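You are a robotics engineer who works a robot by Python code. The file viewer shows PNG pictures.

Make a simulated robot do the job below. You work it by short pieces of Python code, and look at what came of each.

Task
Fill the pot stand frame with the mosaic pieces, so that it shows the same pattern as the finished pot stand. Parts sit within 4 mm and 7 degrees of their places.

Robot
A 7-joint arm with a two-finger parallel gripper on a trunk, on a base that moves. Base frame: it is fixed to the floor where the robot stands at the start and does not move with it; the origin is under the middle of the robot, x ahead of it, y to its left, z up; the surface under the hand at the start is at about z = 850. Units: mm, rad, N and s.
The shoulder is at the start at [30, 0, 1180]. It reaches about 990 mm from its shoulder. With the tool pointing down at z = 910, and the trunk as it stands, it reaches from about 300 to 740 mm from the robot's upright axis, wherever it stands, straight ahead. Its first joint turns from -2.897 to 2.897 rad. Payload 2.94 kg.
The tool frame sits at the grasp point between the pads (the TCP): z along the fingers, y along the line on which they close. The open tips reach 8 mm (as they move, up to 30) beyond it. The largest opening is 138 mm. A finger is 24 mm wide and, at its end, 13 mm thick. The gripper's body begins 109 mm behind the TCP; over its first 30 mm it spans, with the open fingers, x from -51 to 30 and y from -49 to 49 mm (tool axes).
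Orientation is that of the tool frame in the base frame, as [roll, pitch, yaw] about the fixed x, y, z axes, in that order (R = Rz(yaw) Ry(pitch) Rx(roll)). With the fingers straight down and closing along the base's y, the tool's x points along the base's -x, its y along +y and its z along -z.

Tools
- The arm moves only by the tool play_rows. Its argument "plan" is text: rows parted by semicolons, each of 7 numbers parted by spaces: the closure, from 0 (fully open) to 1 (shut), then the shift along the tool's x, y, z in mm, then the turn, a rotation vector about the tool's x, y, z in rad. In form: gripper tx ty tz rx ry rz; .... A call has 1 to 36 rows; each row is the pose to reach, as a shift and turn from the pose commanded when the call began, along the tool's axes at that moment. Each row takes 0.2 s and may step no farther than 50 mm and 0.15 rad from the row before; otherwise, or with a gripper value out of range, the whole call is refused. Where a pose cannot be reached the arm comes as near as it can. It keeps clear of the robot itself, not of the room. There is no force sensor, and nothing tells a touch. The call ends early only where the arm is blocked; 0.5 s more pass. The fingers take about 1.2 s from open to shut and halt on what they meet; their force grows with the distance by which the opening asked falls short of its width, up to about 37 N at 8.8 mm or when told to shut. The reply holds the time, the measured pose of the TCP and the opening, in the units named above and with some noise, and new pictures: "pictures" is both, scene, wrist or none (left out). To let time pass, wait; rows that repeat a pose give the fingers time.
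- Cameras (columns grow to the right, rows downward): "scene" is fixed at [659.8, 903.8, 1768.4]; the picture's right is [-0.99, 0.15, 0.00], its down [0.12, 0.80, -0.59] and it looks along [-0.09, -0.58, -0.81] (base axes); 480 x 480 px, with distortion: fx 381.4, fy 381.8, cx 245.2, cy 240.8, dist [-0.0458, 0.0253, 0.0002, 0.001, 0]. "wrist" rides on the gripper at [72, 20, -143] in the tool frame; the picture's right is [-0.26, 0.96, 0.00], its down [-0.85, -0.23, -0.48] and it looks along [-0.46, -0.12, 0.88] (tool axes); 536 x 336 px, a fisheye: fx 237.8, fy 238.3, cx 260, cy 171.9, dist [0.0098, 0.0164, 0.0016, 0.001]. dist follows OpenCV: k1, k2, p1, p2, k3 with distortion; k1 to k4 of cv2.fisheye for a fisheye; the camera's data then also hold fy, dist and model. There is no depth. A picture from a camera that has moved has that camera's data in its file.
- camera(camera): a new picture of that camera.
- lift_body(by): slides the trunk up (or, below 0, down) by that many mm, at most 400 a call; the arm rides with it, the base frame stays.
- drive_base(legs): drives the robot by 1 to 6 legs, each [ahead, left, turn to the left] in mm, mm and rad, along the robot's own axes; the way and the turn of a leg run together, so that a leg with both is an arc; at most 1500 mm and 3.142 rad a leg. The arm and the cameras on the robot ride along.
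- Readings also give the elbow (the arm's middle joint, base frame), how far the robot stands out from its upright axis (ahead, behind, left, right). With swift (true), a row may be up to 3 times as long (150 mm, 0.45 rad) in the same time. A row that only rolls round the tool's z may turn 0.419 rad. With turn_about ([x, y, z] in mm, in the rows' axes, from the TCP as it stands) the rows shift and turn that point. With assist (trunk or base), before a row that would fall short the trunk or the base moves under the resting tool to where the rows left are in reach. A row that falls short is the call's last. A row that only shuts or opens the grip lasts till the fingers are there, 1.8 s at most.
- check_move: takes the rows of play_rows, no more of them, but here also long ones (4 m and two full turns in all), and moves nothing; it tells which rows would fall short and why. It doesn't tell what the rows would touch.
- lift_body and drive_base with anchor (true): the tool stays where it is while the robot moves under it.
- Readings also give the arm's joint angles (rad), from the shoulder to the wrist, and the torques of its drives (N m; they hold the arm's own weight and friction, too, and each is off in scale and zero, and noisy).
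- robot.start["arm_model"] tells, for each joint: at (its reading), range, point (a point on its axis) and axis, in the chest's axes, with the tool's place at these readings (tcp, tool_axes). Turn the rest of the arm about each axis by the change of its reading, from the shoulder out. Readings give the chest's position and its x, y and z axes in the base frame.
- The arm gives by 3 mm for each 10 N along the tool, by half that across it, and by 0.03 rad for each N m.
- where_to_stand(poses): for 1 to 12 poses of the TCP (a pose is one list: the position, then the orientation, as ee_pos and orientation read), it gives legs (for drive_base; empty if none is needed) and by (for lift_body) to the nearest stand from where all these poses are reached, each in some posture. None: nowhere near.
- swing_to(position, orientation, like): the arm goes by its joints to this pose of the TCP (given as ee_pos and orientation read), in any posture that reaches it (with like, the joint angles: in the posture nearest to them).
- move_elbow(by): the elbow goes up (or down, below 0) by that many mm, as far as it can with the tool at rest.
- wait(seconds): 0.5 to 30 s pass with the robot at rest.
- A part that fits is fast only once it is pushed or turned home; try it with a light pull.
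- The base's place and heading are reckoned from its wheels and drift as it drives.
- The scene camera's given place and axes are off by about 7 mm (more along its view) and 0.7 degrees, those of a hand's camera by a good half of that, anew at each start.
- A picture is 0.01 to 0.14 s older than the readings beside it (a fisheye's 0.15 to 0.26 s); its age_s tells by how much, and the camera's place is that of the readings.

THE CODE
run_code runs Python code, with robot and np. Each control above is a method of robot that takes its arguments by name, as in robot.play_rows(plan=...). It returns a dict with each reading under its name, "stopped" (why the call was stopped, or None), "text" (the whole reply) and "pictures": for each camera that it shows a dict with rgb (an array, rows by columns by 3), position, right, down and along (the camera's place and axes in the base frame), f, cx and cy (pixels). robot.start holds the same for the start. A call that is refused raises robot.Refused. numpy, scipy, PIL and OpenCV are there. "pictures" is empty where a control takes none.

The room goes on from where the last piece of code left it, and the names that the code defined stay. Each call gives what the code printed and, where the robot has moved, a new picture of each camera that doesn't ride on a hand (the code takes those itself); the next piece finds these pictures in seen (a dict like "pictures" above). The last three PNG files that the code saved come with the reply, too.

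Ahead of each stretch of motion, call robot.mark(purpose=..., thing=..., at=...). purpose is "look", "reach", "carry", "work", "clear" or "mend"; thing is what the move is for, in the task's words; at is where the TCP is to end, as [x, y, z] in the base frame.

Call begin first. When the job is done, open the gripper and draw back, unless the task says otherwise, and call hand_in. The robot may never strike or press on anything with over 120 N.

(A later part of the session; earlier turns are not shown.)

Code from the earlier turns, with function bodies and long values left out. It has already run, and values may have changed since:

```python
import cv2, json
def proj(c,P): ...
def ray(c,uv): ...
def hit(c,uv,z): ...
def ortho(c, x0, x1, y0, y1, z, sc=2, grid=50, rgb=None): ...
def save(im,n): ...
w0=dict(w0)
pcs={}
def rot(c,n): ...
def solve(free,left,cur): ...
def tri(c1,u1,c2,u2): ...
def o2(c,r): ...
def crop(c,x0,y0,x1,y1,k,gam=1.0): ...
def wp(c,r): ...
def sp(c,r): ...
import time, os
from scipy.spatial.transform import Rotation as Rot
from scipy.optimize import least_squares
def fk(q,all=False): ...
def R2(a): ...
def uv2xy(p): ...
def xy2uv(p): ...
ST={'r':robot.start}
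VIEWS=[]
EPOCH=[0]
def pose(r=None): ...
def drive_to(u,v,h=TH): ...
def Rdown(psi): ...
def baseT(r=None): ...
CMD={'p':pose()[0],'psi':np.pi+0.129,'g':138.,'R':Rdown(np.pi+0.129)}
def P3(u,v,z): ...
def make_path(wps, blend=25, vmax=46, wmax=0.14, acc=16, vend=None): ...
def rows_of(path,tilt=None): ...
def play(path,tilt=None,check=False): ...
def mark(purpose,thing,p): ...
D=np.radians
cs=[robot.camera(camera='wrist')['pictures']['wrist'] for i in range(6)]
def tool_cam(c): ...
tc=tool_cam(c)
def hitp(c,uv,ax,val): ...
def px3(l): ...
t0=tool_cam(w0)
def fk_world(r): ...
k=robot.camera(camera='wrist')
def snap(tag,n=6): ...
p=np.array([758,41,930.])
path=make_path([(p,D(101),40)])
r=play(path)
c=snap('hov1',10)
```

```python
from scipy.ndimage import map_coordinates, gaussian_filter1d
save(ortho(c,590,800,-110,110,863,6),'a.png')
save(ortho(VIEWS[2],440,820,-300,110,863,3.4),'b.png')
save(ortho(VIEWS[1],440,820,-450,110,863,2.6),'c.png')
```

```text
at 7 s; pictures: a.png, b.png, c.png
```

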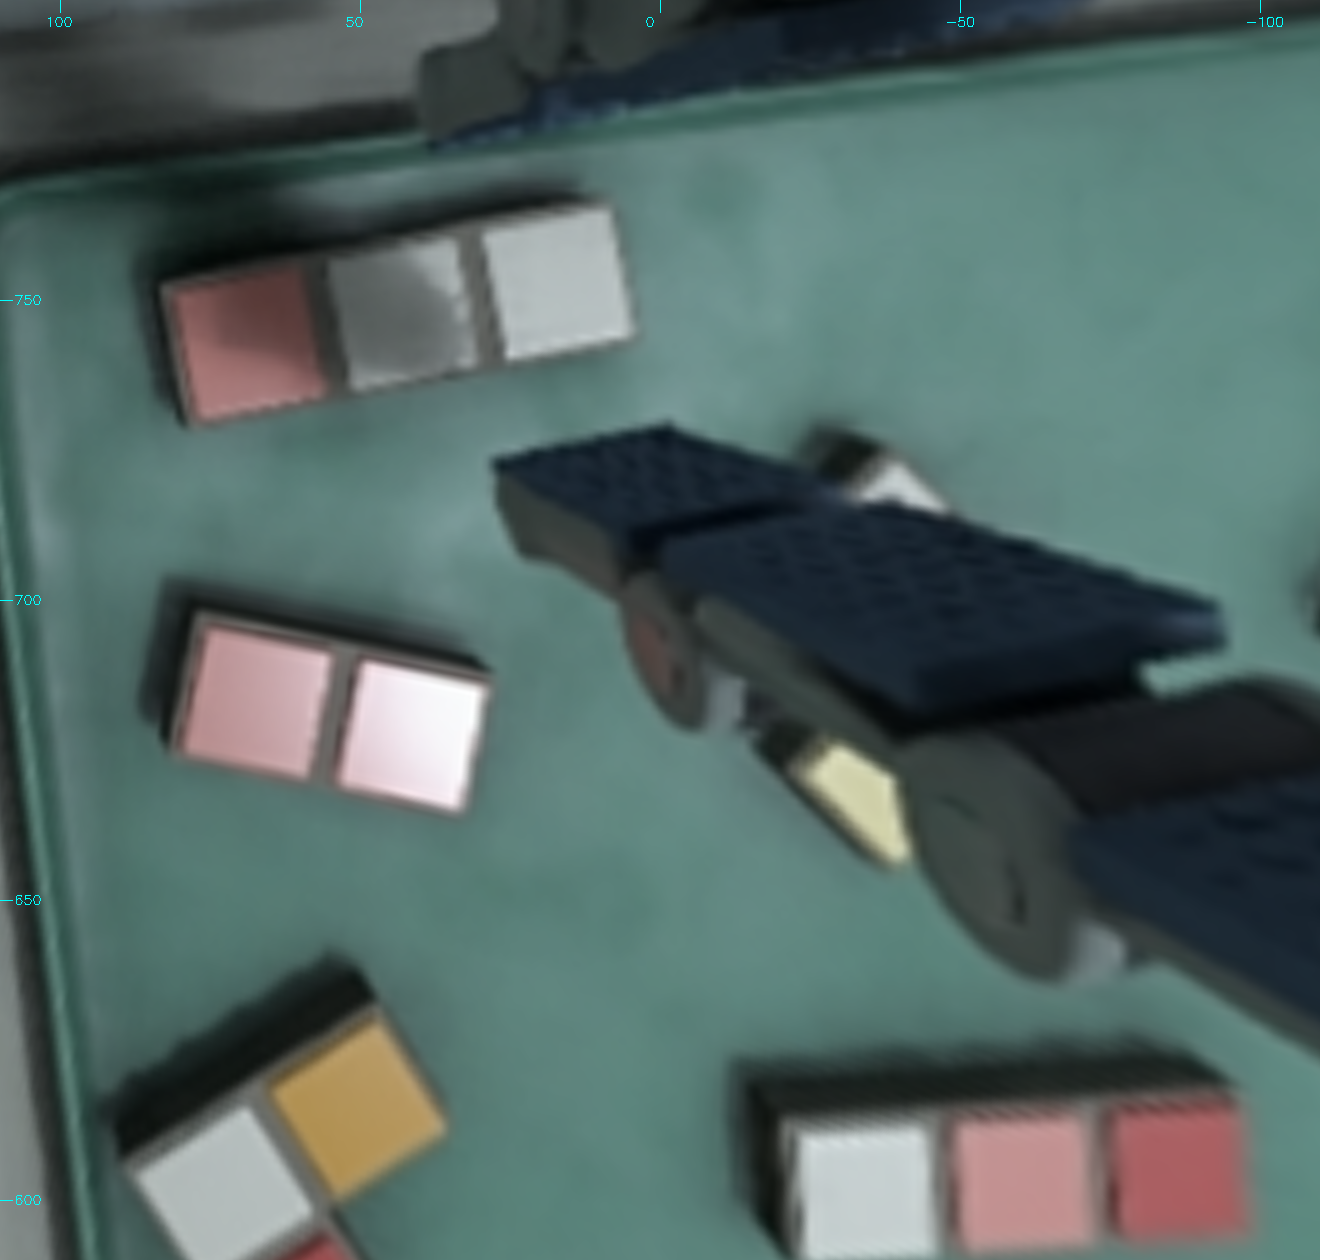

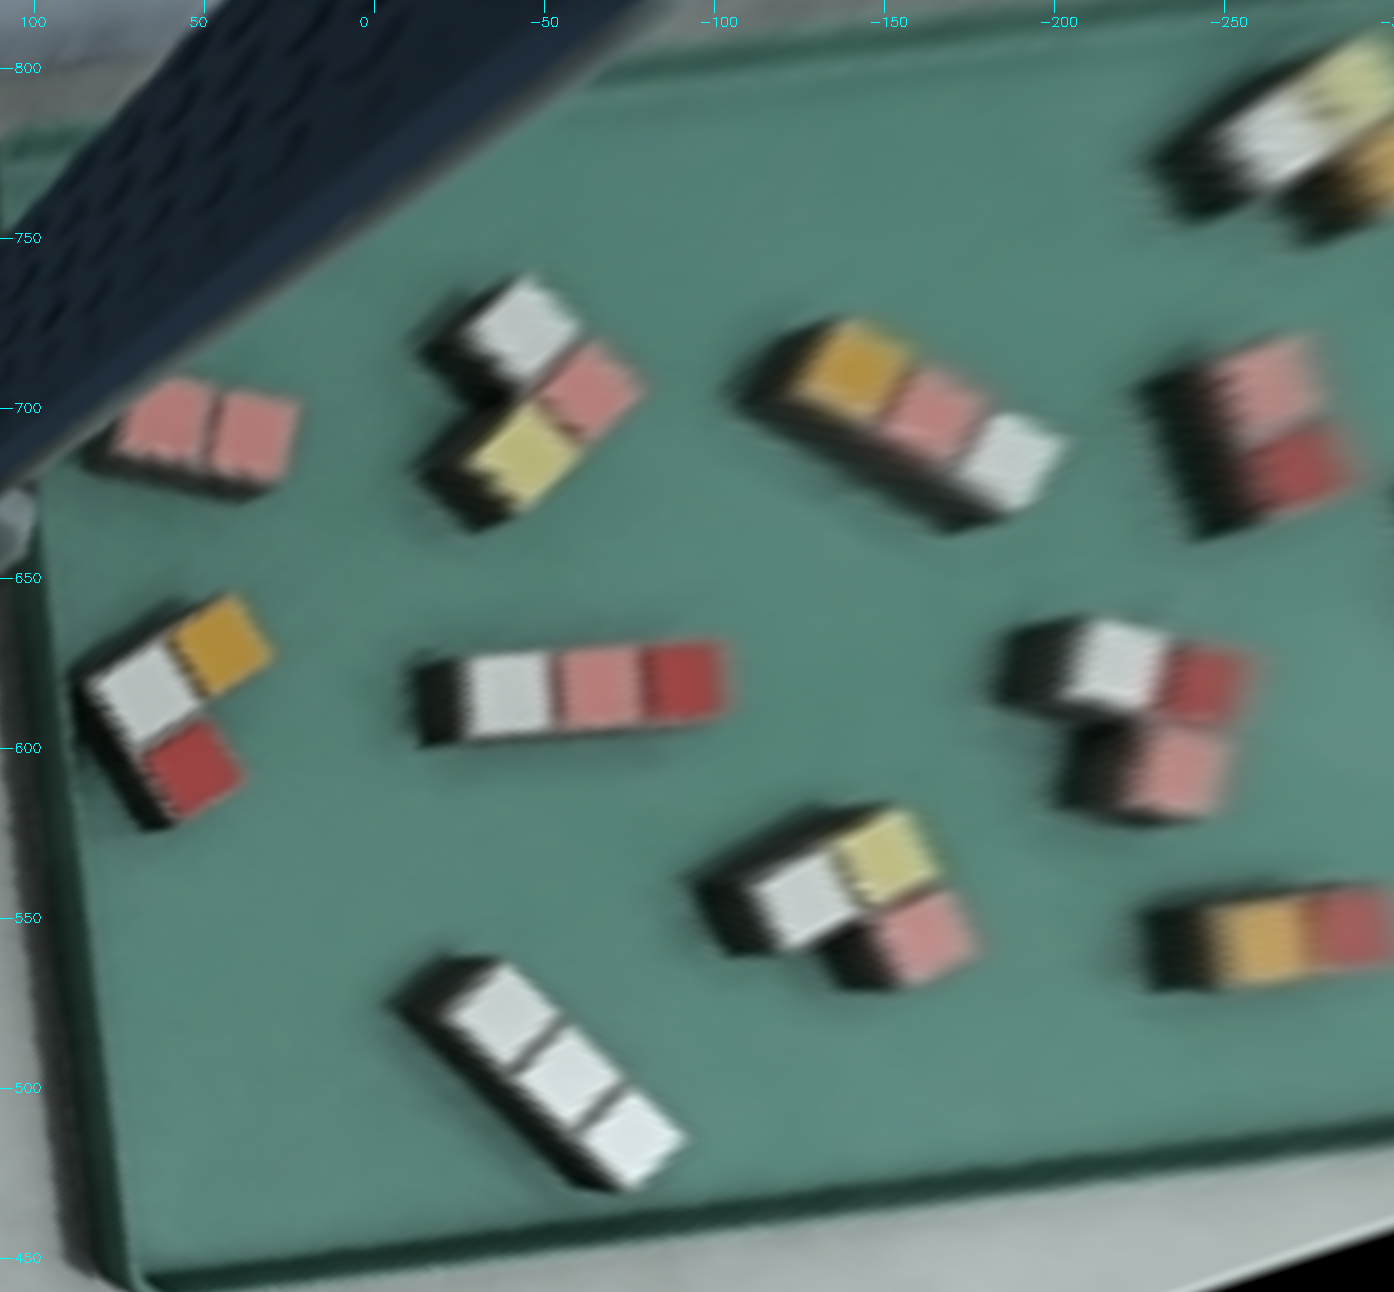

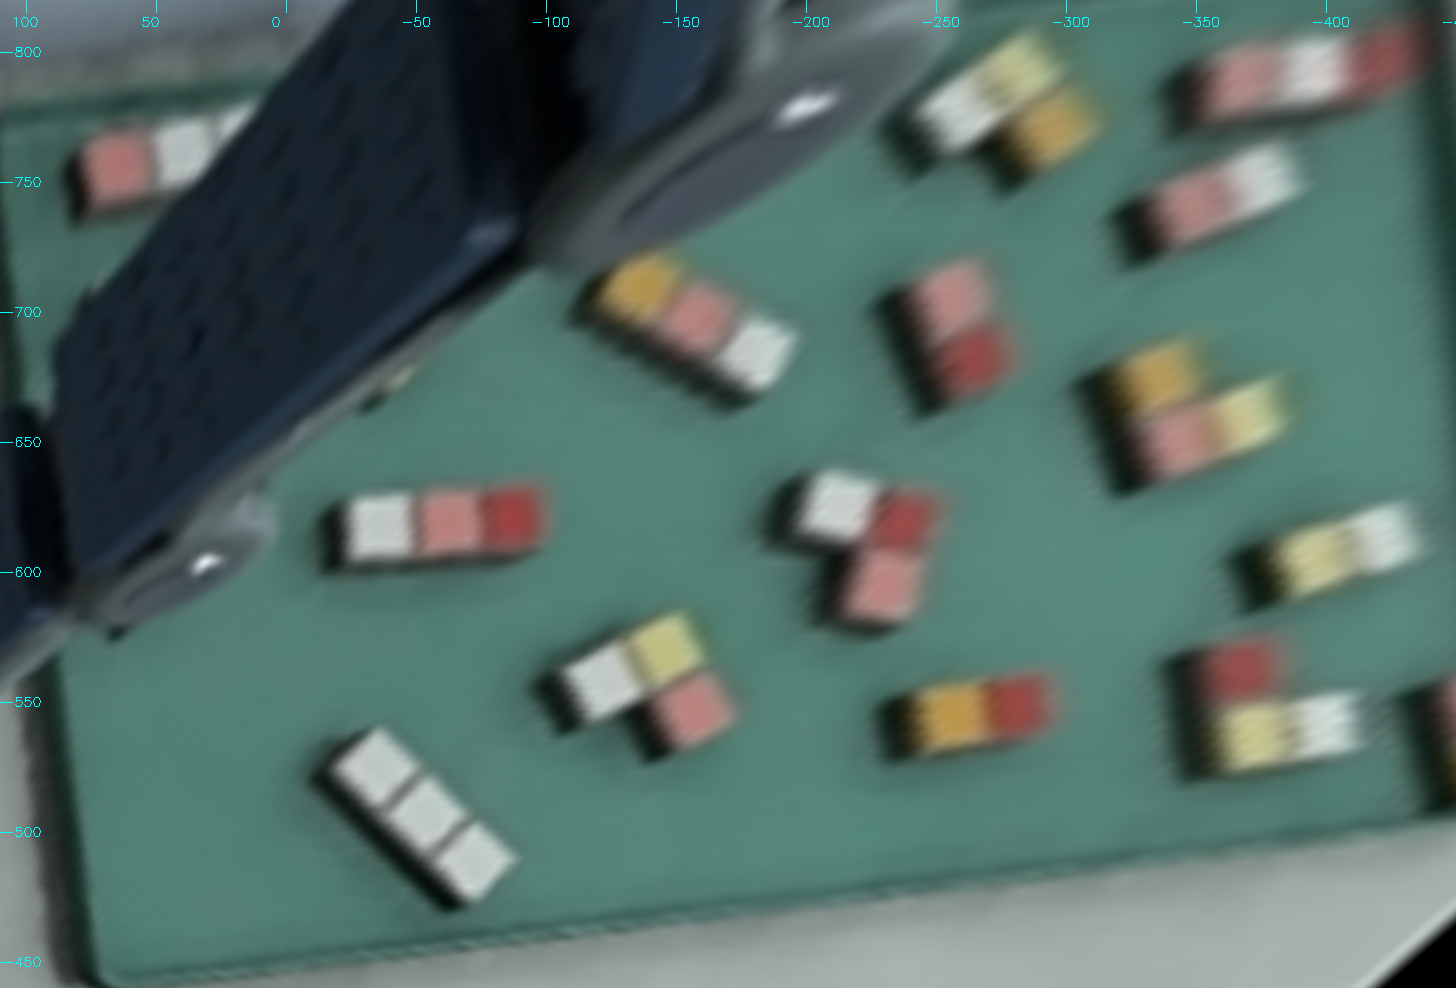

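```python
src=r'''
def Rv(v): return Rot.from_rotvec(v).as_matrix()
# nominal mounting: mean of the readings
HE_R0=np.array([[-0.2613,0.9653,0.0],[-0.8493,-0.2298,-0.4754],[-0.4588,-0.1243,0.8798]]).T
U_,_,V_=np.linalg.svd(HE_R0); HE_R0=U_@V_; HE_p0=np.array([72.,20.,-143.])
def tcp_est(v):
    Rc=np.array([v['right'],v['down'],v['along']]).T; R2_=Rot.from_matrix(Rc@HE_R0.T)
    Rs=[Rot.from_matrix(v['tR']),R2_]
    if 'rd' in v: Rs.append(Rot.from_matrix(fk_world(v['rd'])[1]))
    R=Rot.concatenate(Rs).mean().as_matrix()
    ps=[v['tp'],v['position']-R@HE_p0]
    if 'cmd' in v and not v.get('contact'): ps.append(v['cmd']['p'])
    return np.mean(ps,0),R
def nray(v,uv):
    t=dict(v); t.update(right=np.eye(3)[0],down=np.eye(3)[1],along=np.eye(3)[2]); return ray(t,uv)
def mkcam(v,p,R,he=None):
    he=G_['he'] if he is None else he
    Rc=R@Rv(he[3:])@HE_R0; t=dict(v); t.update(position=p+R@(HE_p0+he[:3]),right=Rc[:,0],down=Rc[:,1],along=Rc[:,2]); return t
def vpose(v,d=None,ep=None):
    if 'p0' not in v: v['p0'],v['R0']=tcp_est(v); v['d']=np.zeros(6)
    d=v['d'] if d is None else d; e=EPO.setdefault(v['ep'],np.zeros(3)) if ep is None else ep
    Re=Rv([0,0,e[2]]); c0=np.array([650.,200,0])
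    return Re@(v['p0']+d[:3]-c0)+c0+[e[0],e[1],0], Re@Rv(d[3:])@v['R0']
def vcam(v): return mkcam(v,*vpose(v))
def handmask(v,uv,grow=1.5):
    # True where the pixel is free of the hand
    uv=np.asarray(uv,float); sh=uv.shape[:-1]; uv=uv.reshape(-1,2)
    key=(round(v['w']),grow)
    if key not in MASKS:
        t=mkcam(v,np.zeros(3),np.eye(3),np.zeros(6)); m=np.ones((336,536),np.uint8); h=v['w']/2
        dz=np.interp(v['w'],[0,25,46,80,110,138],[19,19,17,13,7,-1.5])
        for s in(-1,1):
            def box(y0,y1,z0,z1,xx=12.5,y0b=None,y1b=None):
                y0b=y0 if y0b is None else y0b; y1b=y1 if y1b is None else y1b
                pts=[[x,s*y,z] for x in(-xx,0,xx) for f in(0,.5,1) for y,z in((y0+(y0b-y0)*f,z0+(z1-z0)*f),(y1+(y1b-y1)*f,z0+(z1-z0)*f))]
                cv2.fillConvexPoly(m,cv2.convexHull(np.round(proj(t,pts)).astype(np.int32)),0)
            box(h-1,h+14,dz+3,dz-34); box(h+3,h+23,dz-28,dz-48,14); box(h-1,h+18,dz-34,dz-72); box(h+2,h+24,dz-66,dz-90,14)
            box(h+1,h+22,dz-80,-112,13,16,44)
        m[288:]=0; yy,xx=np.mgrid[:336,:536]; m[np.hypot(xx-266,yy-168)>278]=0; m[:2]=0;m[:,:2]=0;m[:,-2:]=0
        k=int(2*round(grow)+1); MASKS[key]=cv2.erode(m,np.ones((k,k),np.uint8))
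    m=MASKS[key]; x=np.round(uv[:,0]).astype(int); y=np.round(uv[:,1]).astype(int)
    ok=(x>=0)&(x<536)&(y>=0)&(y<336); o=np.zeros(len(uv),bool); o[ok]=m[y[ok],x[ok]]>0
    return o.reshape(sh)
def samp(v,uv):
    uv=np.asarray(uv,np.float32); sh=uv.shape[:-1]; u=uv.reshape(-1,2)
    if 'spl' not in v:
        from scipy.ndimage import spline_filter
        v['spl']=[spline_filter(v['f32'][...,k],3,output=np.float32) for k in range(3)]
    return np.stack([map_coordinates(v['spl'][k],[u[:,1],u[:,0]],order=3,prefilter=False,mode='nearest') for k in range(3)],-1).reshape(sh+(3,))
def ccells(k):
    c=pcs[k]['cells'].astype(float); return c-c.mean(0)
def T2(x,y,th,z): return np.array([x,y,z],float),Rv([0,0,th])
def coarse(v,cam,T,cells,rng=10,angs=(0,),pitch=None):
    pitch=pitch or G_['pitch']; sc=2; o,R=T; h=G_['tile']; best=None
    ext=np.abs(cells).max(0)*pitch+h+3; n=np.ceil(ext*sc).astype(int); m=n+int(rng*sc)
    X,Y=np.meshgrid(np.arange(-n[0],n[0]+1)/sc,np.arange(-n[1],n[1]+1)/sc,indexing='ij'); K=np.zeros(X.shape,np.float32)
    for c in cells*pitch:
        d=np.maximum(abs(X-c[0]),abs(Y-c[1]))-h; K+=(-d*np.exp(-d*d/2/1.1**2)).astype(np.float32)
    K-=K.mean()*0; X,Y=np.meshgrid(np.arange(-m[0],m[0]+1)/sc,np.arange(-m[1],m[1]+1)/sc,indexing='ij')
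    K[K<0]*=-K[K>0].sum()/K[K<0].sum()
    for a in angs:
        Ra=R@Rv([0,0,a]); uv=proj(cam,np.stack([X,Y,0*X],-1)@Ra.T+o).astype(np.float32)
        im=cv2.remap(v['f32'][...,0],uv[...,0],uv[...,1],cv2.INTER_LINEAR); im=np.maximum(im,G_['floorR'])
        S=cv2.matchTemplate(im,K,cv2.TM_CCORR)/K[K>0].sum(); i,j=np.unravel_index(S.argmax(),S.shape)
        if best is None or S[i,j]>best[0]: best=(S[i,j],o+Ra@[(i-int(rng*sc))/sc,(j-int(rng*sc))/sc,0],Ra,a)
    return best
DIRS=np.array([[1,0],[0,1],[-1,0],[0,-1]],float)
def edge_prof(v,cam,T,c,n,hl,lo,hi,step=0.15,z=0.):
    o,R=T; t=np.array([-n[1],n[0]]); ns=np.arange(lo,hi+1e-6,step); ts=np.linspace(-hl,hl,max(5,int(hl*2.5)))
    L=c+ns[:,None,None]*n+ts[None,:,None]*t; P=np.concatenate([L,np.full(L.shape[:-1]+(1,),z)],-1)@R.T+o
    uv=proj(cam,P); i0=len(ns)//2
    ok=handmask(v,uv[[int(len(ns)*.2),i0,int(len(ns)*.8)]]).all(0)
    if ok.mean()<0.99: return None
    a=uv[i0,-1]-uv[i0,0]; a/=np.linalg.norm(a); b=(uv[-1,len(ts)//2]-uv[0,len(ts)//2])/(ns[-1]-ns[0]); ppm=abs(a[0]*b[1]-a[1]*b[0])
    return ns,samp(v,uv).mean(1),ppm
def peak(ns,g,lo,hi):
    idx=np.where((ns>=lo)&(ns<=hi))[0]; idx=idx[(idx>0)&(idx<len(ns)-1)]
    loc=idx[(g[idx]>=g[idx-1])&(g[idx]>=g[idx+1])]
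    if not len(loc): return None
    i=loc[g[loc].argmax()]; den=g[i-1]-2*g[i]+g[i+1]
    return ns[i]+(0.5*(g[i-1]-g[i+1])/den if den<0 else 0)*(ns[1]-ns[0]),g[i]
def tile_edges(v,cam,T,cells,cols,rng=1.5,pitch=None,minppm=0.4):
    # measured tile edges: (pixel, cell, direction, px per mm, weight, outer, colour)
    pitch=pitch or G_['pitch']; h=G_['tile']; o,R=T; out=[]
    for ci,(c,col) in enumerate(zip(cells,cols)):
        for n in DIRS:
            outer=not (np.abs(cells-(c+n)).sum(1)<.1).any(); t=np.array([-n[1],n[0]])
            for s in(-4.3,4.3):
                cc=c*pitch+n*h+t*s; e=edge_prof(v,cam,T,cc,n,4.,-rng-2.4,rng+2.4)
                if e is None or e[2]<minppm: continue
                ns,pr,ppm=e; ins=pr[0]
                if ins[0]<G_['floorR']*0.9 or ins[0]<ins[1]*0.85: continue
                f=pr[:,0] if col!='R' else (pr[:,0]-pr[:,1])
                if col!='R' and outer: f=np.maximum(f,min(0.5*ins[0],G_['floorR']))
                g=-np.gradient(gaussian_filter1d(f,0.25/ppm/0.15,mode='nearest'),ns)/ppm
                pk=peak(ns,g,-rng,rng)
                if pk is None or pk[1]<6: continue
                wgt=min(1,pk[1]/25)*(0.4 if col=='R' else 1)
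                uv=proj(cam,R@np.r_[cc+n*pk[0],0]+o)
                out.append([uv[0],uv[1],c[0],c[1],n[0],n[1],ppm,wgt,outer,'WYPOR'.index(col),pk[0]])
    out=np.array(out).reshape(-1,11)
    return dict(a=out,r=nray(v,out[:,:2]) if len(out) else np.zeros((0,3)))
def onplane(cam,T,r,z=0.):
    o,R=T; Rc=np.array([cam['right'],cam['down'],cam['along']]); d=r@Rc@R; p=R.T@(cam['position']-o)
    return (p+d*((z-p[2])/d[:,2])[:,None])[:,:2],d
def tile_res(cam,T,m,pitch,h,bias,mm=False):
    a=m['a']; L,d=onplane(cam,T,m['r']); n=a[:,4:6]; tn=np.maximum(0,-(d[:,:2]*n).sum(1)/np.abs(d[:,2]))
    e=((L-a[:,2:4]*pitch)*n).sum(1)-h-bias[0]*np.minimum(tn,1.5)-bias[1]*a[:,8]-bias[2]*(a[:,9]==4)-bias[3]*a[:,8]*np.minimum(tn,1.5)
    return e if mm else e*a[:,6]*a[:,7]
'''
exec(src)
MASKS={}; EPO={}
G_=dict(he=np.zeros(6),pitch=25.8,tile=10.9,zt=863.,floorR=75.,bias=np.zeros(4))
for k,p in pcs.items():
    c_=ccells(k); X=p['xy']-p['xy'].mean(0); H=c_.T@X; th=np.arctan2(H[0,1]-H[1,0],H[0,0]+H[1,1])
    p['pose']=np.r_[p['xy'].mean(0)+[-3,5],th]
CO={}
for vi,v in enumerate(VIEWS):
    cam=vcam(v)
    for k,p in pcs.items():
        T=T2(*p['pose'],G_['zt']); P=np.c_[ccells(k)*25.8,np.zeros(len(ccells(k)))]@T[1].T+T[0]
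        uv=proj(cam,P)
        if not handmask(v,uv,5).all(): continue
        dist=np.linalg.norm(T[0]-cam['position'])
        if dist>640: continue
        b=coarse(v,cam,T,ccells(k),rng=13,angs=D([-2,0,2]))
        CO[vi,k]=b; print(vi,k,round(float(b[0]),1),(b[1]-T[0]).round(1)[:2],round(np.degrees(b[3])))
ims=[]
for v in VIEWS[1:]:
    yy,xx=np.mgrid[:336,:536]; m=handmask(v,np.stack([xx,yy],-1)); im=v['rgb'].copy(); im[...,0][~m]+=60; ims.append(im)
save(cv2.resize(np.vstack(ims[1:]),None,fx=2,fy=2),'a.png')
```

```text
0 2 33.8 [ 2.5 -0.1] -2
0 3 33.5 [2.  0.6] -2
0 4 36.5 [2.1 0.7] 0
1 6 47.3 [2.5 1.1] -2
2 3 42.2 [ 1.1 -4.6] -2
2 4 42.2 [ 1.8 -7.4] 0
2 5 36.9 [-0.6 -6.1] 0
2 6 63.6 [-2.1 -3.6] -2
2 7 30.8 [-1.2 -7.3] 0
2 8 44.7 [-2.5 -5.1] -2
2 9 25.8 [-2.4 -7.1] -2
3 1 44.5 [-9.7  0.2] 0
3 2 96.8 [-11.1   0.6] 0
3 3 55.2 [-12.6   1.7] 0
3 6 62.6 [-15.2   0.9] -2
at 7 s; pictures: a.png
```

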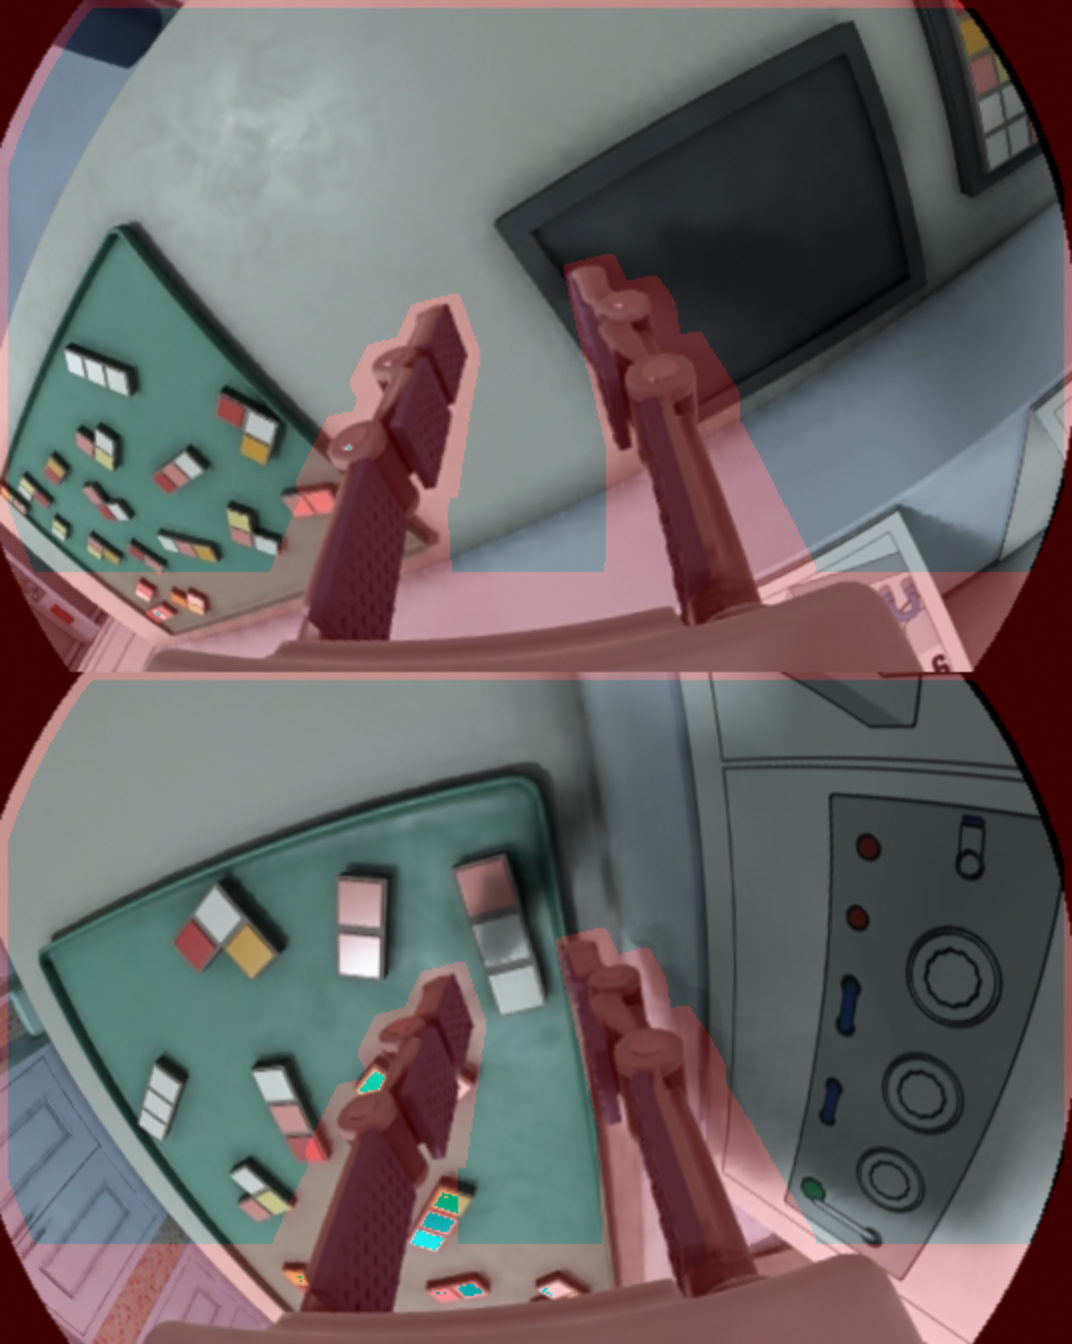

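```python
src2=r'''
def frameT(F=None):
    F=G_['F'] if F is None else F; return T2(F[0],F[1],F[2],F[3])
# F: x,y,yaw,zrim, outer a,b, inner a,b, wall height outside, depth inside
def frame_edges(v,cam,rng=2.,occ=None,F=None):
    F=G_['F'] if F is None else F; T=frameT(F); o,R=T; pc=R.T@(cam['position']-o); out=[]
    for n in DIRS:
        ax=0 if n[0] else 1; t=np.array([-n[1],n[0]])
        for kind in('o','i'):
            h=F[4+ax] if kind=='o' else F[6+ax]; L=(F[5-ax] if kind=='o' else F[7-ax])-9
            for s in np.linspace(-L,L,int(L/6.5)+1):
                cc=n*h+t*s; tn=(pc[:2]@n-h)/pc[2]
                def meas(z,sign,code,mn,wg,r=rng):
                    if occ is not None and occ(cam,R@np.r_[cc,z]+o): return
                    e=edge_prof(v,cam,T,cc,n,5.5,-r-2,r+2,z=z)
                    if e is None or e[2]<0.4: return
                    ns,pr,ppm=e; f=pr.mean(1)
                    if code!=0 and code!=1 and f.max()>110: return
                    g=sign*np.gradient(gaussian_filter1d(f,0.3/ppm/0.15,mode='nearest'),ns)/ppm; pk=peak(ns,g,-r,r)
                    if pk is None or pk[1]<mn: return
                    uv=proj(cam,R@np.r_[cc+n*pk[0],z]+o); out.append([uv[0],uv[1],n[0],n[1],code,ppm,wg*min(1,pk[1]/(3*mn)),pk[0],s])
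                ppm=238/np.linalg.norm(np.r_[cc,0]-pc)/np.hypot(1,tn)
                if kind=='o':
                    if tn<-0.01: meas(0,1,0,6,1)
                    elif tn>0.01:
                        meas(-F[8],1,1,6,0.7)
                        if tn*F[8]*ppm>3: meas(0,-1,2,1.2,0.5)
                else:
                    if -tn*F[9]*ppm>1.2: meas(0,1,3,1.5,0.6)
                    elif tn>0: meas(0,1,4,1.,0.3)
                    if -tn*F[9]*ppm>2.5: meas(-F[9],-1,5,1.2,0.3)
    out=np.array(out).reshape(-1,9); return dict(a=out,r=nray(v,out[:,:2]) if len(out) else np.zeros((0,3)))
def frame_res(cam,F,m,mm=False):
    a=m['a']; code=a[:,4]; z=np.where(code==1,-F[8],np.where(code==5,-F[9],0.)); L,d=onplane(cam,frameT(F),m['r'],z); n=a[:,2:4]
    ax=(n[:,1]!=0).astype(int); h=np.where(code<=2,F[4+ax],F[6+ax]); e=(L*n).sum(1)-h
    return e if mm else e*a[:,5]*a[:,6]
def fit_piece(v,cam,T,cells,cols,free=(0,1,2),its=(2.,1.2),pitch=None):
    o,R=T; pitch=pitch or G_['pitch']
    for rg in its:
        m=tile_edges(v,cam,(o,R),cells,cols,rg,pitch)
        if len(m['a'])<6: return None
        def mk(x):
            y=np.zeros(6); y[list(free)]=x; return o+R@[y[0],y[1],y[3]],R@Rv([y[4],y[5],y[2]])
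        f=lambda x: np.r_[tile_res(cam,mk(x),m,pitch,G_['tile'],G_['bias'])/0.15,x/np.array([5,5,.1,5,.05,.05])[list(free)]]
        s=least_squares(f,np.zeros(len(free)),loss='soft_l1',x_scale=np.array([1,1,.03,1,.03,.03])[list(free)]); o,R=mk(s.x)
    r=tile_res(cam,(o,R),m,pitch,G_['tile'],G_['bias'],True)
    return dict(T=(o,R),m=m,n=len(r),rms=float(np.median(np.abs(r))*1.48),yaw=float(np.arctan2(R[1,0],R[0,0])),sd=np.sqrt(np.diag(np.linalg.inv(s.jac.T@s.jac))))
def fit_frame_local(v,cam,F,rngs=(7,2.5)):
    F=F.copy()
    for rg in rngs:
        m=frame_edges(v,cam,rg,F=F)
        if rg>4:
            k=m['a'][:,4]<=1; m=dict(a=m['a'][k],r=m['r'][k])
        def f(x):
            F2=F.copy();F2[:3]+=x[:3]; F2[4:6]*=1+x[3]; return np.r_[frame_res(cam,F2,m)/0.3,x/[10,10,.05,.01]]
        s=least_squares(f,np.zeros(4),loss='soft_l1',x_scale=[1,1,.01,.01]); F[:3]+=s.x[:3]; F[4:8]*=1+s.x[3]
    return F,frame_edges(v,cam,2.,F=F)
'''
exec(src2)
G_['F']=np.array([651.,414.,D(6.3),865,91.5,117,77.5,103,15,6])
OBS=[]
for (vi,k),b in CO.items():
    v=VIEWS[vi]; f=fit_piece(v,vcam(v),(b[1],b[2]),ccells(k),pcs[k]['col'])
    if f: OBS.append(dict(vi=vi,kind='tray',k=k,m=f['m'])); print(vi,k,f['n'],round(f['rms'],2))
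for vi in(0,1,2):
    v=VIEWS[vi]; F,m=fit_frame_local(v,vcam(v),G_['F']); print(vi,F.round(3),len(m['a']))
    e=frame_res(vcam(v),F,m,True)
    for code in range(6):
        for n in DIRS:
            k=(m['a'][:,4]==code)&(m['a'][:,2:4]==n).all(1)
            if k.sum()>1: print('  ',code,n,k.sum(),np.median(e[k]).round(2),e[k].std().round(2))
    OBS.append(dict(vi=vi,kind='frame',m=m))
def show(vi,k=3,name='a.png',gam=0.7):
    v=VIEWS[vi]; im=crop(v,0,0,536,336,k,gam)
    for o in OBS:
        if o['vi']==vi:
            for a in o['m']['a']: cv2.circle(im,(int((a[0]+.5)*k),int((a[1]+.5)*k)),2,(0,0,255) if o['kind']!='frame' else [(255,0,0),(255,255,0),(255,0,255),(0,255,0),(0,255,255),(255,128,0)][int(a[4])],-1)
    save(im,name)
show(2); show(3,name='b.png')
```

```text
0 3 8 0.37
2 3 21 0.43
2 4 10 0.6
2 5 12 0.92
2 6 9 0.41
3 1 24 0.18
3 2 16 0.43
3 3 24 0.3
3 6 14 0.52
0 [6.53412e+02 4.15277e+02 1.07000e-01 8.65000e+02 9.10060e+01 1.16369e+02
 7.70820e+01 1.02444e+02 1.50000e+01 6.00000e+00] 24
   1 [ 0. -1.] 13 -0.02 0.18
   4 [ 0. -1.] 11 0.75 0.39
1 [6.55294e+02 4.15245e+02 9.70000e-02 8.65000e+02 9.16800e+01 1.17230e+02
 7.76530e+01 1.03203e+02 1.50000e+01 6.00000e+00] 50
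   0 [0. 1.] 13 -1.15 1.29
   0 [ 0. -1.] 13 -0.02 0.41
   1 [-1.  0.] 17 -0.3 0.55
   2 [-1.  0.] 3 2.0 0.04
   4 [-1.  0.] 4 1.66 0.4
2 [6.51162e+02 4.15454e+02 1.09000e-01 8.65000e+02 9.18520e+01 1.17450e+02
 7.77980e+01 1.03396e+02 1.50000e+01 6.00000e+00] 98
   0 [1. 0.] 11 -0.11 0.23
   0 [0. 1.] 13 0.13 0.14
   0 [ 0. -1.] 5 0.29 0.04
   1 [-1.  0.] 17 -0.28 0.19
   3 [1. 0.] 10 -0.24 0.23
   3 [0. 1.] 11 0.13 0.13
   4 [-1.  0.] 15 0.63 0.23
   5 [1. 0.] 10 0.35 0.79
   5 [0. 1.] 6 0.74 0.25
at 7 s; pictures: a.png, b.png
```

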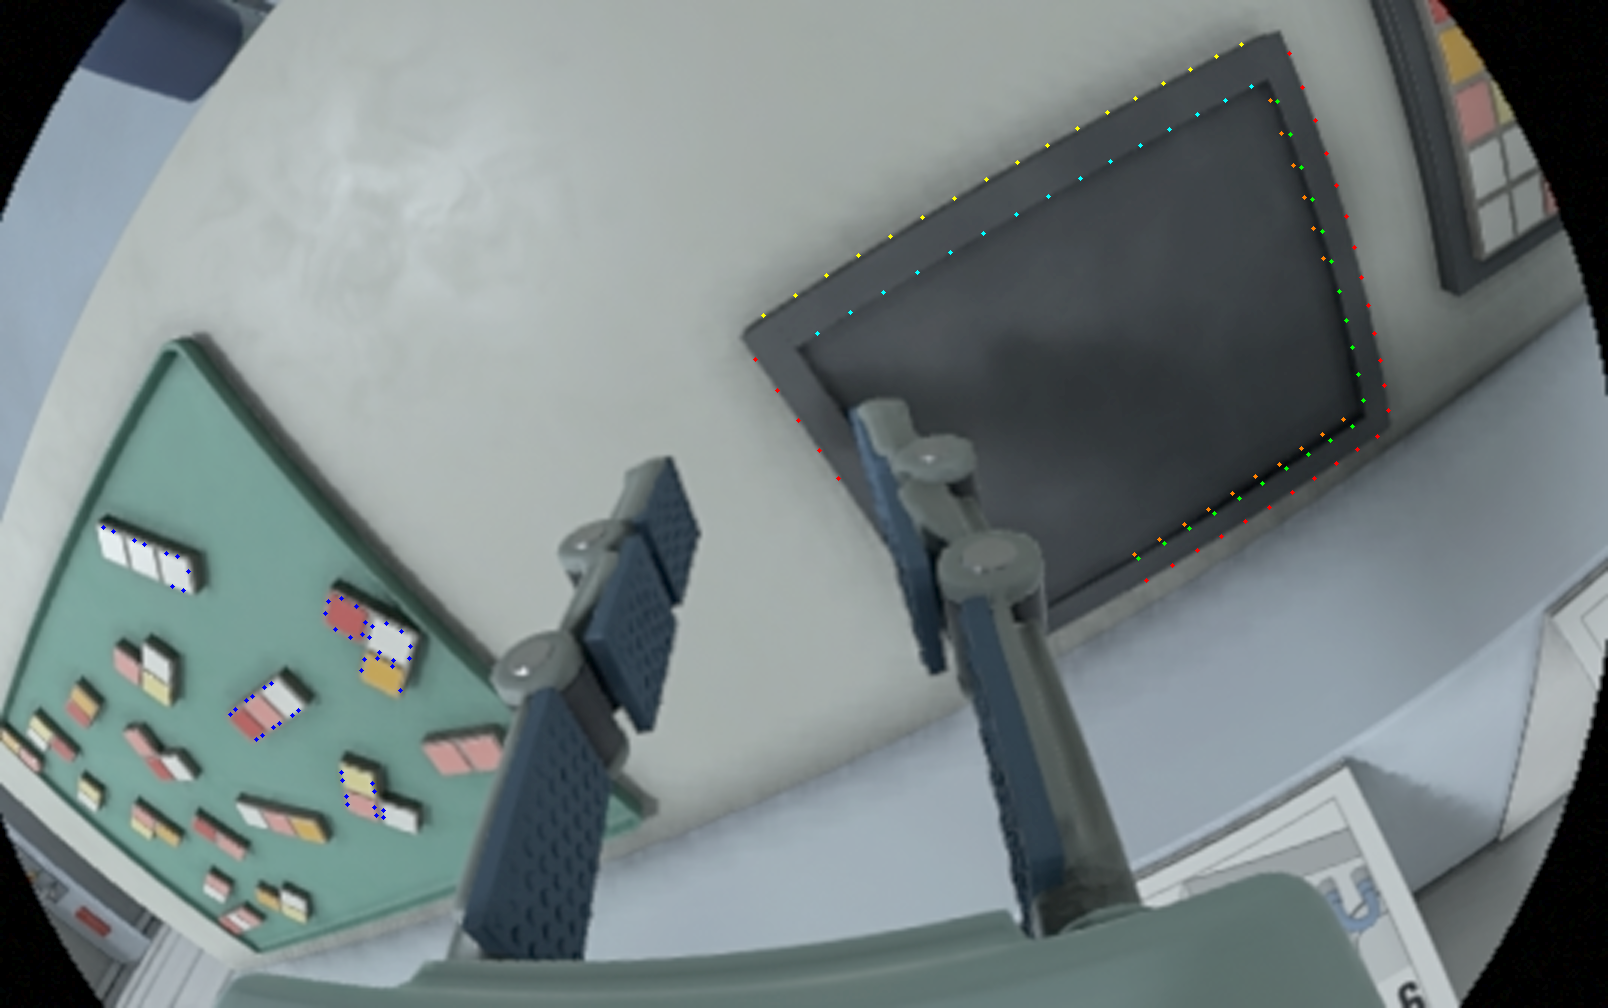

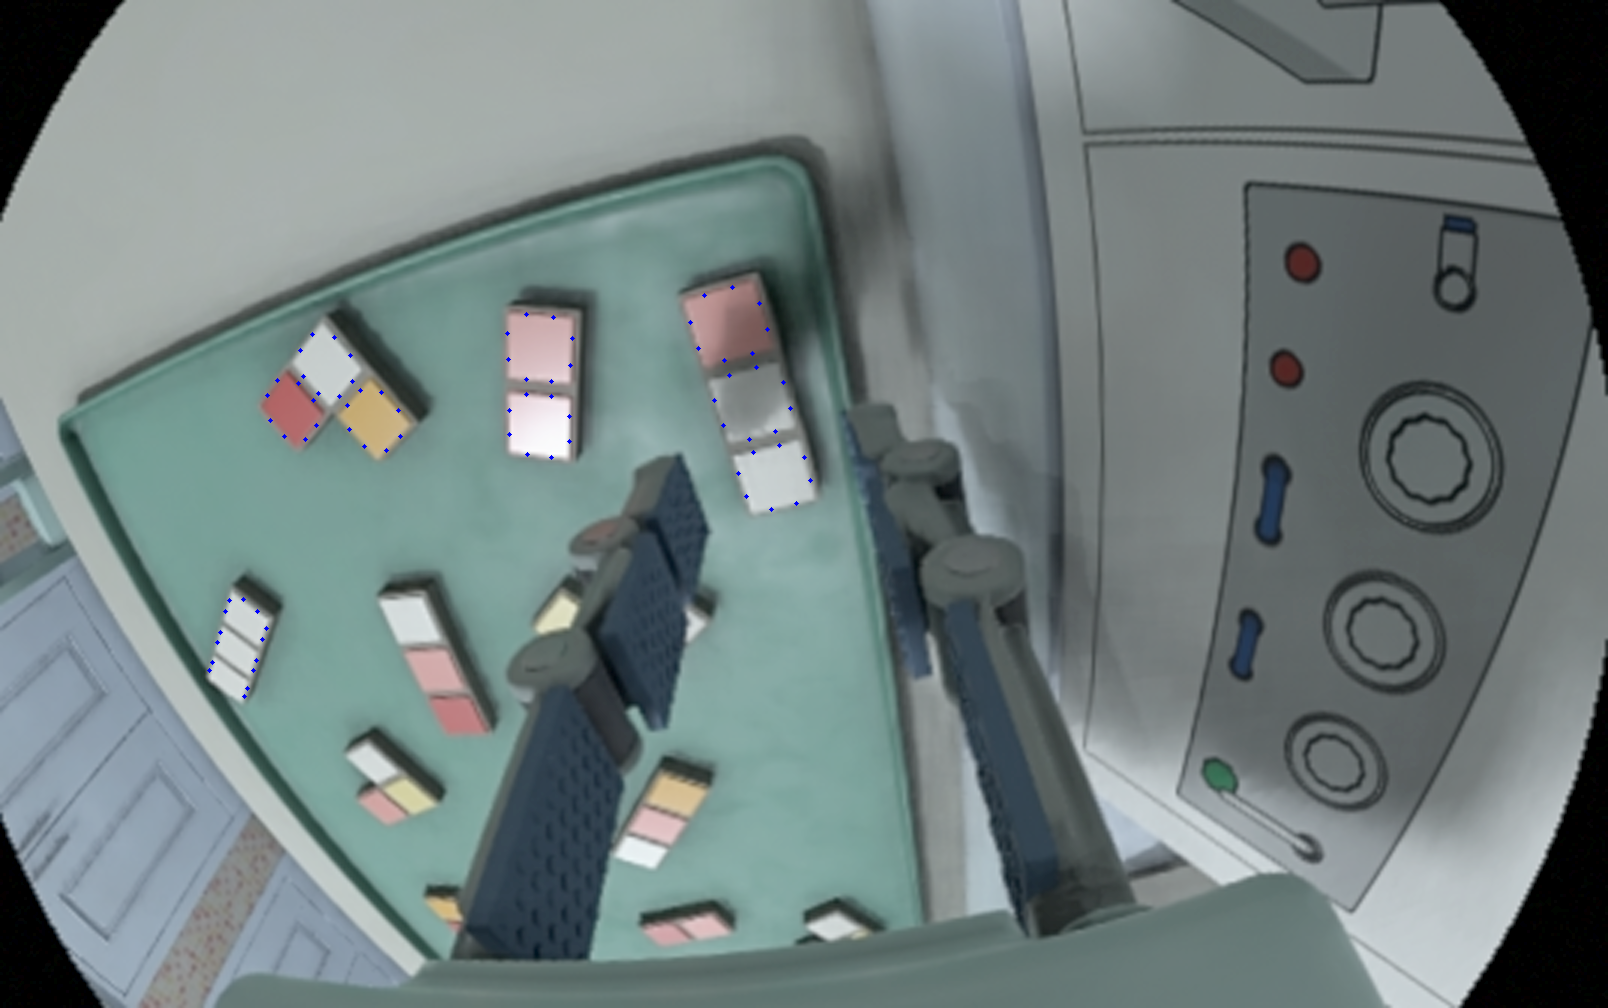

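```python
src3=r'''
def solve_blocks(PB,RB,its=8,verbose=True):
    # PB: name->(value, step); RB: list of (names, fn, robust)
    names=list(PB); off={}; n=0
    for k in names: off[k]=n; n+=len(PB[k][0])
    X={k:np.array(PB[k][0],float) for k in names}
    for it in range(its):
        H=np.zeros((n,n)); g=np.zeros(n); cost=0
        for nm,fn,rob in RB:
            args=[X[k] for k in nm]; r=fn(*args)
            if not len(r): continue
            w=1/(1+(r/2)**2) if rob else np.ones(len(r))
            if rob and it<2: w=1/np.sqrt(1+r**2/4)
            cost+=(w*r*r).sum(); J=[]; idx=[]
            for ai,k in enumerate(nm):
                st=np.broadcast_to(PB[k][1],X[k].shape)
                for j in range(len(X[k])):
                    if st[j]==0: continue
                    a2=list(args); x=X[k].copy(); x[j]+=st[j]; a2[ai]=x; J.append((fn(*a2)-r)/st[j]); idx.append(off[k]+j)
            if not idx: continue
            J=np.array(J).T; H[np.ix_(idx,idx)]+=J.T@(J*w[:,None]); g[idx]+=J.T@(w*r)
        H+=np.diag(1e-9*np.diag(H)+1e-6); dx=-np.linalg.solve(H,g)
        for k in names: X[k]+=dx[off[k]:off[k]+len(X[k])]
    sd=np.sqrt(np.diag(np.linalg.inv(H)))
    if verbose: print('cost',round(cost,1),'n par',n)
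    return X,{k:sd[off[k]:off[k]+len(X[k])] for k in names}
S6=np.array([1e-3]*3+[1e-6]*3); S3=np.array([1e-3,1e-3,1e-6])
def ba(its=6,verbose=True):
    PB={'he':(G_['he'],S6),'geo':(np.r_[G_['pitch'],G_['tile'],G_['zt'],G_['zf']],1e-4),'bias':(G_['bias'],1e-4),'F':(G_['F'],[1e-3,1e-3,1e-6]+[1e-3]*7),'fin':(G_['fin'],1e-3)}
    RB=[(['he'],lambda h:h/[3,3,3,.006,.006,.006],0),(['bias'],lambda b:b/0.4,0),(['F'],lambda F:(F[8:]-[15,6])/3,0),(['geo'],lambda g:(g-[25.8,10.9,863,870])/[1,1,20,20],0),
        (['fin'],lambda f:(f-[11,8,26,26.5,28])/[2,6,8,8,8],0)]
    for vi in sorted({o['vi'] for o in OBS}):
        v=VIEWS[vi]; vpose(v); PB['v',vi]=(v['d'],S6); sg=np.array([.6,.6,.6,.0015,.0015,.0015])*(2 if v.get('contact') else 1)
        RB.append(([('v',vi)],lambda d,sg=sg:d/sg,0))
        if ('e',v['ep']) not in PB:
            PB['e',v['ep']]=(EPO[v['ep']],S3*(v['ep']!=1)); RB.append(([('e',v['ep'])],lambda e:e/[15,15,.02],0))
    for o in OBS:
        v=VIEWS[o['vi']]; m=o['m']; base=['he',('v',o['vi']),('e',v['ep'])]
        cf=lambda he,d,e,v=v:mkcam(v,*vpose(v,d,e),he)
        if o['kind']=='frame': RB.append((base+['F'],lambda he,d,e,F,cf=cf,m=m:frame_res(cf(he,d,e),F,m)/0.3,1))
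        elif o['kind']=='tray':
            PB['t',o['k']]=(pcs[o['k']]['pose'],S3)
            RB.append((base+['geo','bias',('t',o['k'])],lambda he,d,e,g,b,p,cf=cf,m=m:tile_res(cf(he,d,e),T2(*p,g[2]),m,g[0],g[1],b)/0.2,1))
        elif o['kind']=='placed':
            key=('p',o['k'],o.get('ver',0)); PB[key]=(PLACED[key[1:]],S3)
            RB.append((base+['geo','bias',key],lambda he,d,e,g,b,p,cf=cf,m=m:tile_res(cf(he,d,e),T2(*p,g[3]),m,g[0],g[1],b)/0.2,1))
    for k in PB:
        if k[0]=='t' and len(k)==2 and k!='he': RB.append(([k],lambda p,p0=pcs[k[1]]['pose'].copy():(p-p0)/[20,20,.1],0))
    def finres(he,f):
        t=mkcam(VIEWS[0],np.zeros(3),np.eye(3),he); r=[]
        for w,j,sx,sy,u,v_ in FIN: r+=list((proj(t,[sx*f[0],sy*w/2,f[j]])-[u,v_])/0.6)
        return np.array(r)
    RB.append((['he','fin'],finres,0))
    X,SD=solve_blocks(PB,RB,its,verbose)
    G_.update(he=X['he'],pitch=X['geo'][0],tile=X['geo'][1],zt=X['geo'][2],zf=X['geo'][3],bias=X['bias'],F=X['F'],fin=X['fin'])
    for k in X:
        if isinstance(k,tuple):
            if k[0]=='v': VIEWS[k[1]]['d']=X[k]
            if k[0]=='e': EPO[k[1]]=X[k]
            if k[0]=='t': pcs[k[1]]['pose']=X[k]
            if k[0]=='p': PLACED[k[1:]]=X[k]
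    if verbose:
        for k in('he','geo','bias','F','fin'): print(k,X[k].round(4),'+-',SD[k].round(4))
        print('finres',(finres(X['he'],X['fin'])*0.6).round(1))
    return X,SD
def observe_tray(vi,maxd=520,rng=1.5,only=None):
    v=VIEWS[vi]; cam=vcam(v); OBS[:]=[o for o in OBS if not(o['vi']==vi and o['kind']=='tray')]
    for k,p in pcs.items():
        if p.get('taken',1e9)<=vi or (only and k not in only): continue
        T=T2(*p['pose'],G_['zt'])
        if np.linalg.norm(T[0]-cam['position'])>maxd: continue
        m=tile_edges(v,cam,T,ccells(k),p['col'],rng,minppm=0.36)
        if len(m['a'])>=6: OBS.append(dict(vi=vi,kind='tray',k=k,m=m))
def observe_frame(vi,rng=1.8,occ=None):
    v=VIEWS[vi]; OBS[:]=[o for o in OBS if not(o['vi']==vi and o['kind']=='frame')]
    m=frame_edges(v,vcam(v),rng,occ)
    if len(m['a']): OBS.append(dict(vi=vi,kind='frame',m=m))
'''
exec(src3)
np.set_printoptions(suppress=True,linewidth=170)
PLACED={}
G_['zf']=870.; G_['fin']=np.array([11,8,26,26.5,28.])
FIN=[(138,1,1,-1,162.3,180.0),(138,1,-1,-1,175.3,204.7),(138,1,1,1,354.0,131.7),(138,1,-1,1,356.0,162.0),
(46,2,1,-1,223.3,151.8),(46,2,-1,-1,233.3,177.7),(46,2,1,1,282.7,136.2),(40,3,1,-1,226.3,150.7),(40,3,-1,-1,236.2,177.0),(40,3,1,1,280.1,137.3)]
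t=time.time(); X,SD=ba(8); print(time.time()-t)
for rep in range(2):
    for vi in range(4): observe_tray(vi,650,2.0)
    for vi in range(3): observe_frame(vi)
    X,SD=ba(6,rep==1)
for k in X:
    if isinstance(k,tuple): print(k,X[k].round(4),SD[k].round(4))
```

```text
cost 141.0 n par 77
he [0.1183 2.6293 2.6876 0.0013 0.0038 0.0058] +- [0.4247 0.3412 2.4145 0.0017 0.0022 0.0019]
geo [ 25.0849  10.2762 867.8456 870.    ] +- [ 0.1309  0.0896  2.5855 19.996 ]
bias [-0.0837  0.2569  0.294   0.2332] +- [0.243  0.0874 0.1593 0.2222]
F [647.2816 414.6134   0.0995 866.2907  89.6137 115.2701  76.0605 101.6118  11.3705   5.244 ] +- [1.222  0.6075 0.0023 2.8068 0.5288 0.537  0.4502 0.5472 1.0745 0.5735]
fin [11.5572  1.7513 23.2428 22.7733 28.    ] +- [0.1626 2.4356 2.5101 2.5123 7.9997]
finres [-0.4 -0.2 -0.3  0.2 -0.8 -0.3  0.3  0.   0.3 -0.  -0.1 -0.1  0.5  0.1  1.   0.3  0.5  0.  -0.9  0.2]
0.1983625888824463
cost 167.9 n par 80
he [-0.076   2.5674  2.6476  0.0005  0.0053  0.0067] +- [0.3579 0.3027 2.4137 0.0015 0.0015 0.0018]
geo [ 25.2488  10.3399 867.4219 870.    ] +- [ 0.1028  0.0761  2.5231 19.996 ]
bias [-0.0121  0.2362  0.2547  0.1427] +- [0.1794 0.0778 0.1549 0.1743]
F [646.9198 414.2793   0.0986 865.8283  89.5163 115.1728  75.96   101.5442  10.8386   6.    ] +- [0.8601 0.5742 0.0021 2.6083 0.3605 0.3848 0.3257 0.4221 0.6767 3.    ]
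fin [11.5531  1.8753 23.4967 23.0257 28.    ] +- [0.1625 2.4343 2.5066 2.5089 7.9997]
finres [-0.3 -0.  -0.2  0.3 -0.8 -0.4  0.3 -0.   0.4  0.  -0.  -0.1  0.4  0.1  1.   0.4  0.6  0.  -0.9  0.2]
('v', 0) [ 0.0044  0.0019 -0.0037  0.0001  0.0003 -0.    ] [0.5995 0.5995 0.529  0.0014 0.0014 0.0015]
('e', 0) [ 2.7756  1.1535 -0.0016] [1.0321 1.0466 0.0026]
('v', 1) [ 0.1888  0.1396  0.4086  0.0005 -0.0011  0.0004] [0.5391 0.5229 0.4848 0.0013 0.0014 0.0012]
('e', 1) [0. 0. 0.] [1000. 1000. 1000.]
('v', 2) [-0.5704 -0.7517 -1.1603 -0.0008  0.0018  0.    ] [0.4494 0.4068 0.4327 0.0011 0.0013 0.0011]
('v', 3) [ 0.3784  0.6106  0.7514 -0.0001 -0.0008 -0.0014] [0.5556 0.5299 0.4885 0.0014 0.0013 0.0013]
('t', 2) [685.7854  58.3975  -1.7792] [0.514  0.5868 0.0065]
('t', 3) [606.45    64.7627   2.1276] [0.537  0.5639 0.005 ]
('t', 4) [701.3321 -45.3927  -2.348 ] [14.2629 14.0331  0.0135]
('t', 6) [499.2588 -43.4118  -2.3512] [0.7005 0.7553 0.0044]
('t', 5) [610.8082 -61.3984  -1.5061] [ 1.4542 19.9542  0.0079]
('t', 8) [ 555.8517 -142.5764   -1.1247] [ 8.6627 18.0431  0.0174]
('t', 1) [751.3017  46.8249  -1.3828] [0.5595 0.6514 0.0035]
at 7 s; pictures: none, as the robot has not moved
```

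```python
def localview(v,cam,T,ex,ey,sc=10,gam=0.7,z=0):
    o,R=T; xs=ex-(np.arange(int(2*ex*sc))+.5)/sc; ys=ey-(np.arange(int(2*ey*sc))+.5)/sc; Y,X=np.meshgrid(ys,xs)
    uv=proj(cam,np.stack([X,Y,0*X+z],-1)@R.T+o).astype(np.float32)
    im=cv2.remap(v['f32'],uv[...,0],uv[...,1],cv2.INTER_CUBIC); im=(255*np.clip(im/255,0,1)**gam).astype(np.uint8)
    for x in range(-int(ex//10)*10,int(ex)+1,10): r=int((ex-x)*sc); cv2.line(im,(0,r),(10,r),(0,255,255),1); cv2.putText(im,str(x),(12,r+4),0,0.4,(0,255,255),1)
    for y in range(-int(ey//10)*10,int(ey)+1,10): q=int((ey-y)*sc); cv2.line(im,(q,0),(q,10),(0,255,255),1); cv2.putText(im,str(y),(q-8,22),0,0.4,(0,255,255),1)
    return im
v=VIEWS[3]; cam=vcam(v)
save(np.hstack([localview(v,cam,T2(*pcs[1]['pose'],G_['zt']),48,42),localview(v,cam,T2(*pcs[2]['pose'],G_['zt']),48,25)]),'a.png')
# body width profile of the pink domino and the bar
import matplotlib; matplotlib.use('Agg'); import matplotlib.pyplot as plt
fig,ax=plt.subplots(2,2,figsize=(15,9))
for a,(k,cx,n) in zip(ax.ravel(),[(2,[-12.6,0],[0,1]),(2,[0,0],[1,0]),(1,[25,0],[0,1]),(1,[0,0],[1,0])]):
    L=22 if n[1] else 45
    ns,pr,ppm=edge_prof(v,cam,T2(*pcs[k]['pose'],G_['zt']),np.array(cx,float),np.array(n,float),5,-L,L)
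    for j,cn in enumerate('rgb'): a.plot(ns,pr[:,j],cn)
    a.grid(); a.set_xticks(np.arange(-L+L%2,L,2 if L<30 else 4)); T=T2(*pcs[k]['pose'],G_['zt']); a.set_title(str((T[1].T@(cam['position']-T[0])).round()))
plt.tight_layout(); plt.savefig('b.png'); plt.close()
```

```text
Traceback (most recent call last):
  File "code18", line 12, in <module>
    import matplotlib; matplotlib.use('Agg'); import matplotlib.pyplot as plt
    ^^^^^^^^^^^^^^^^^
ModuleNotFoundError: No module named 'matplotlib'
at 7 s; pictures: a.png
```

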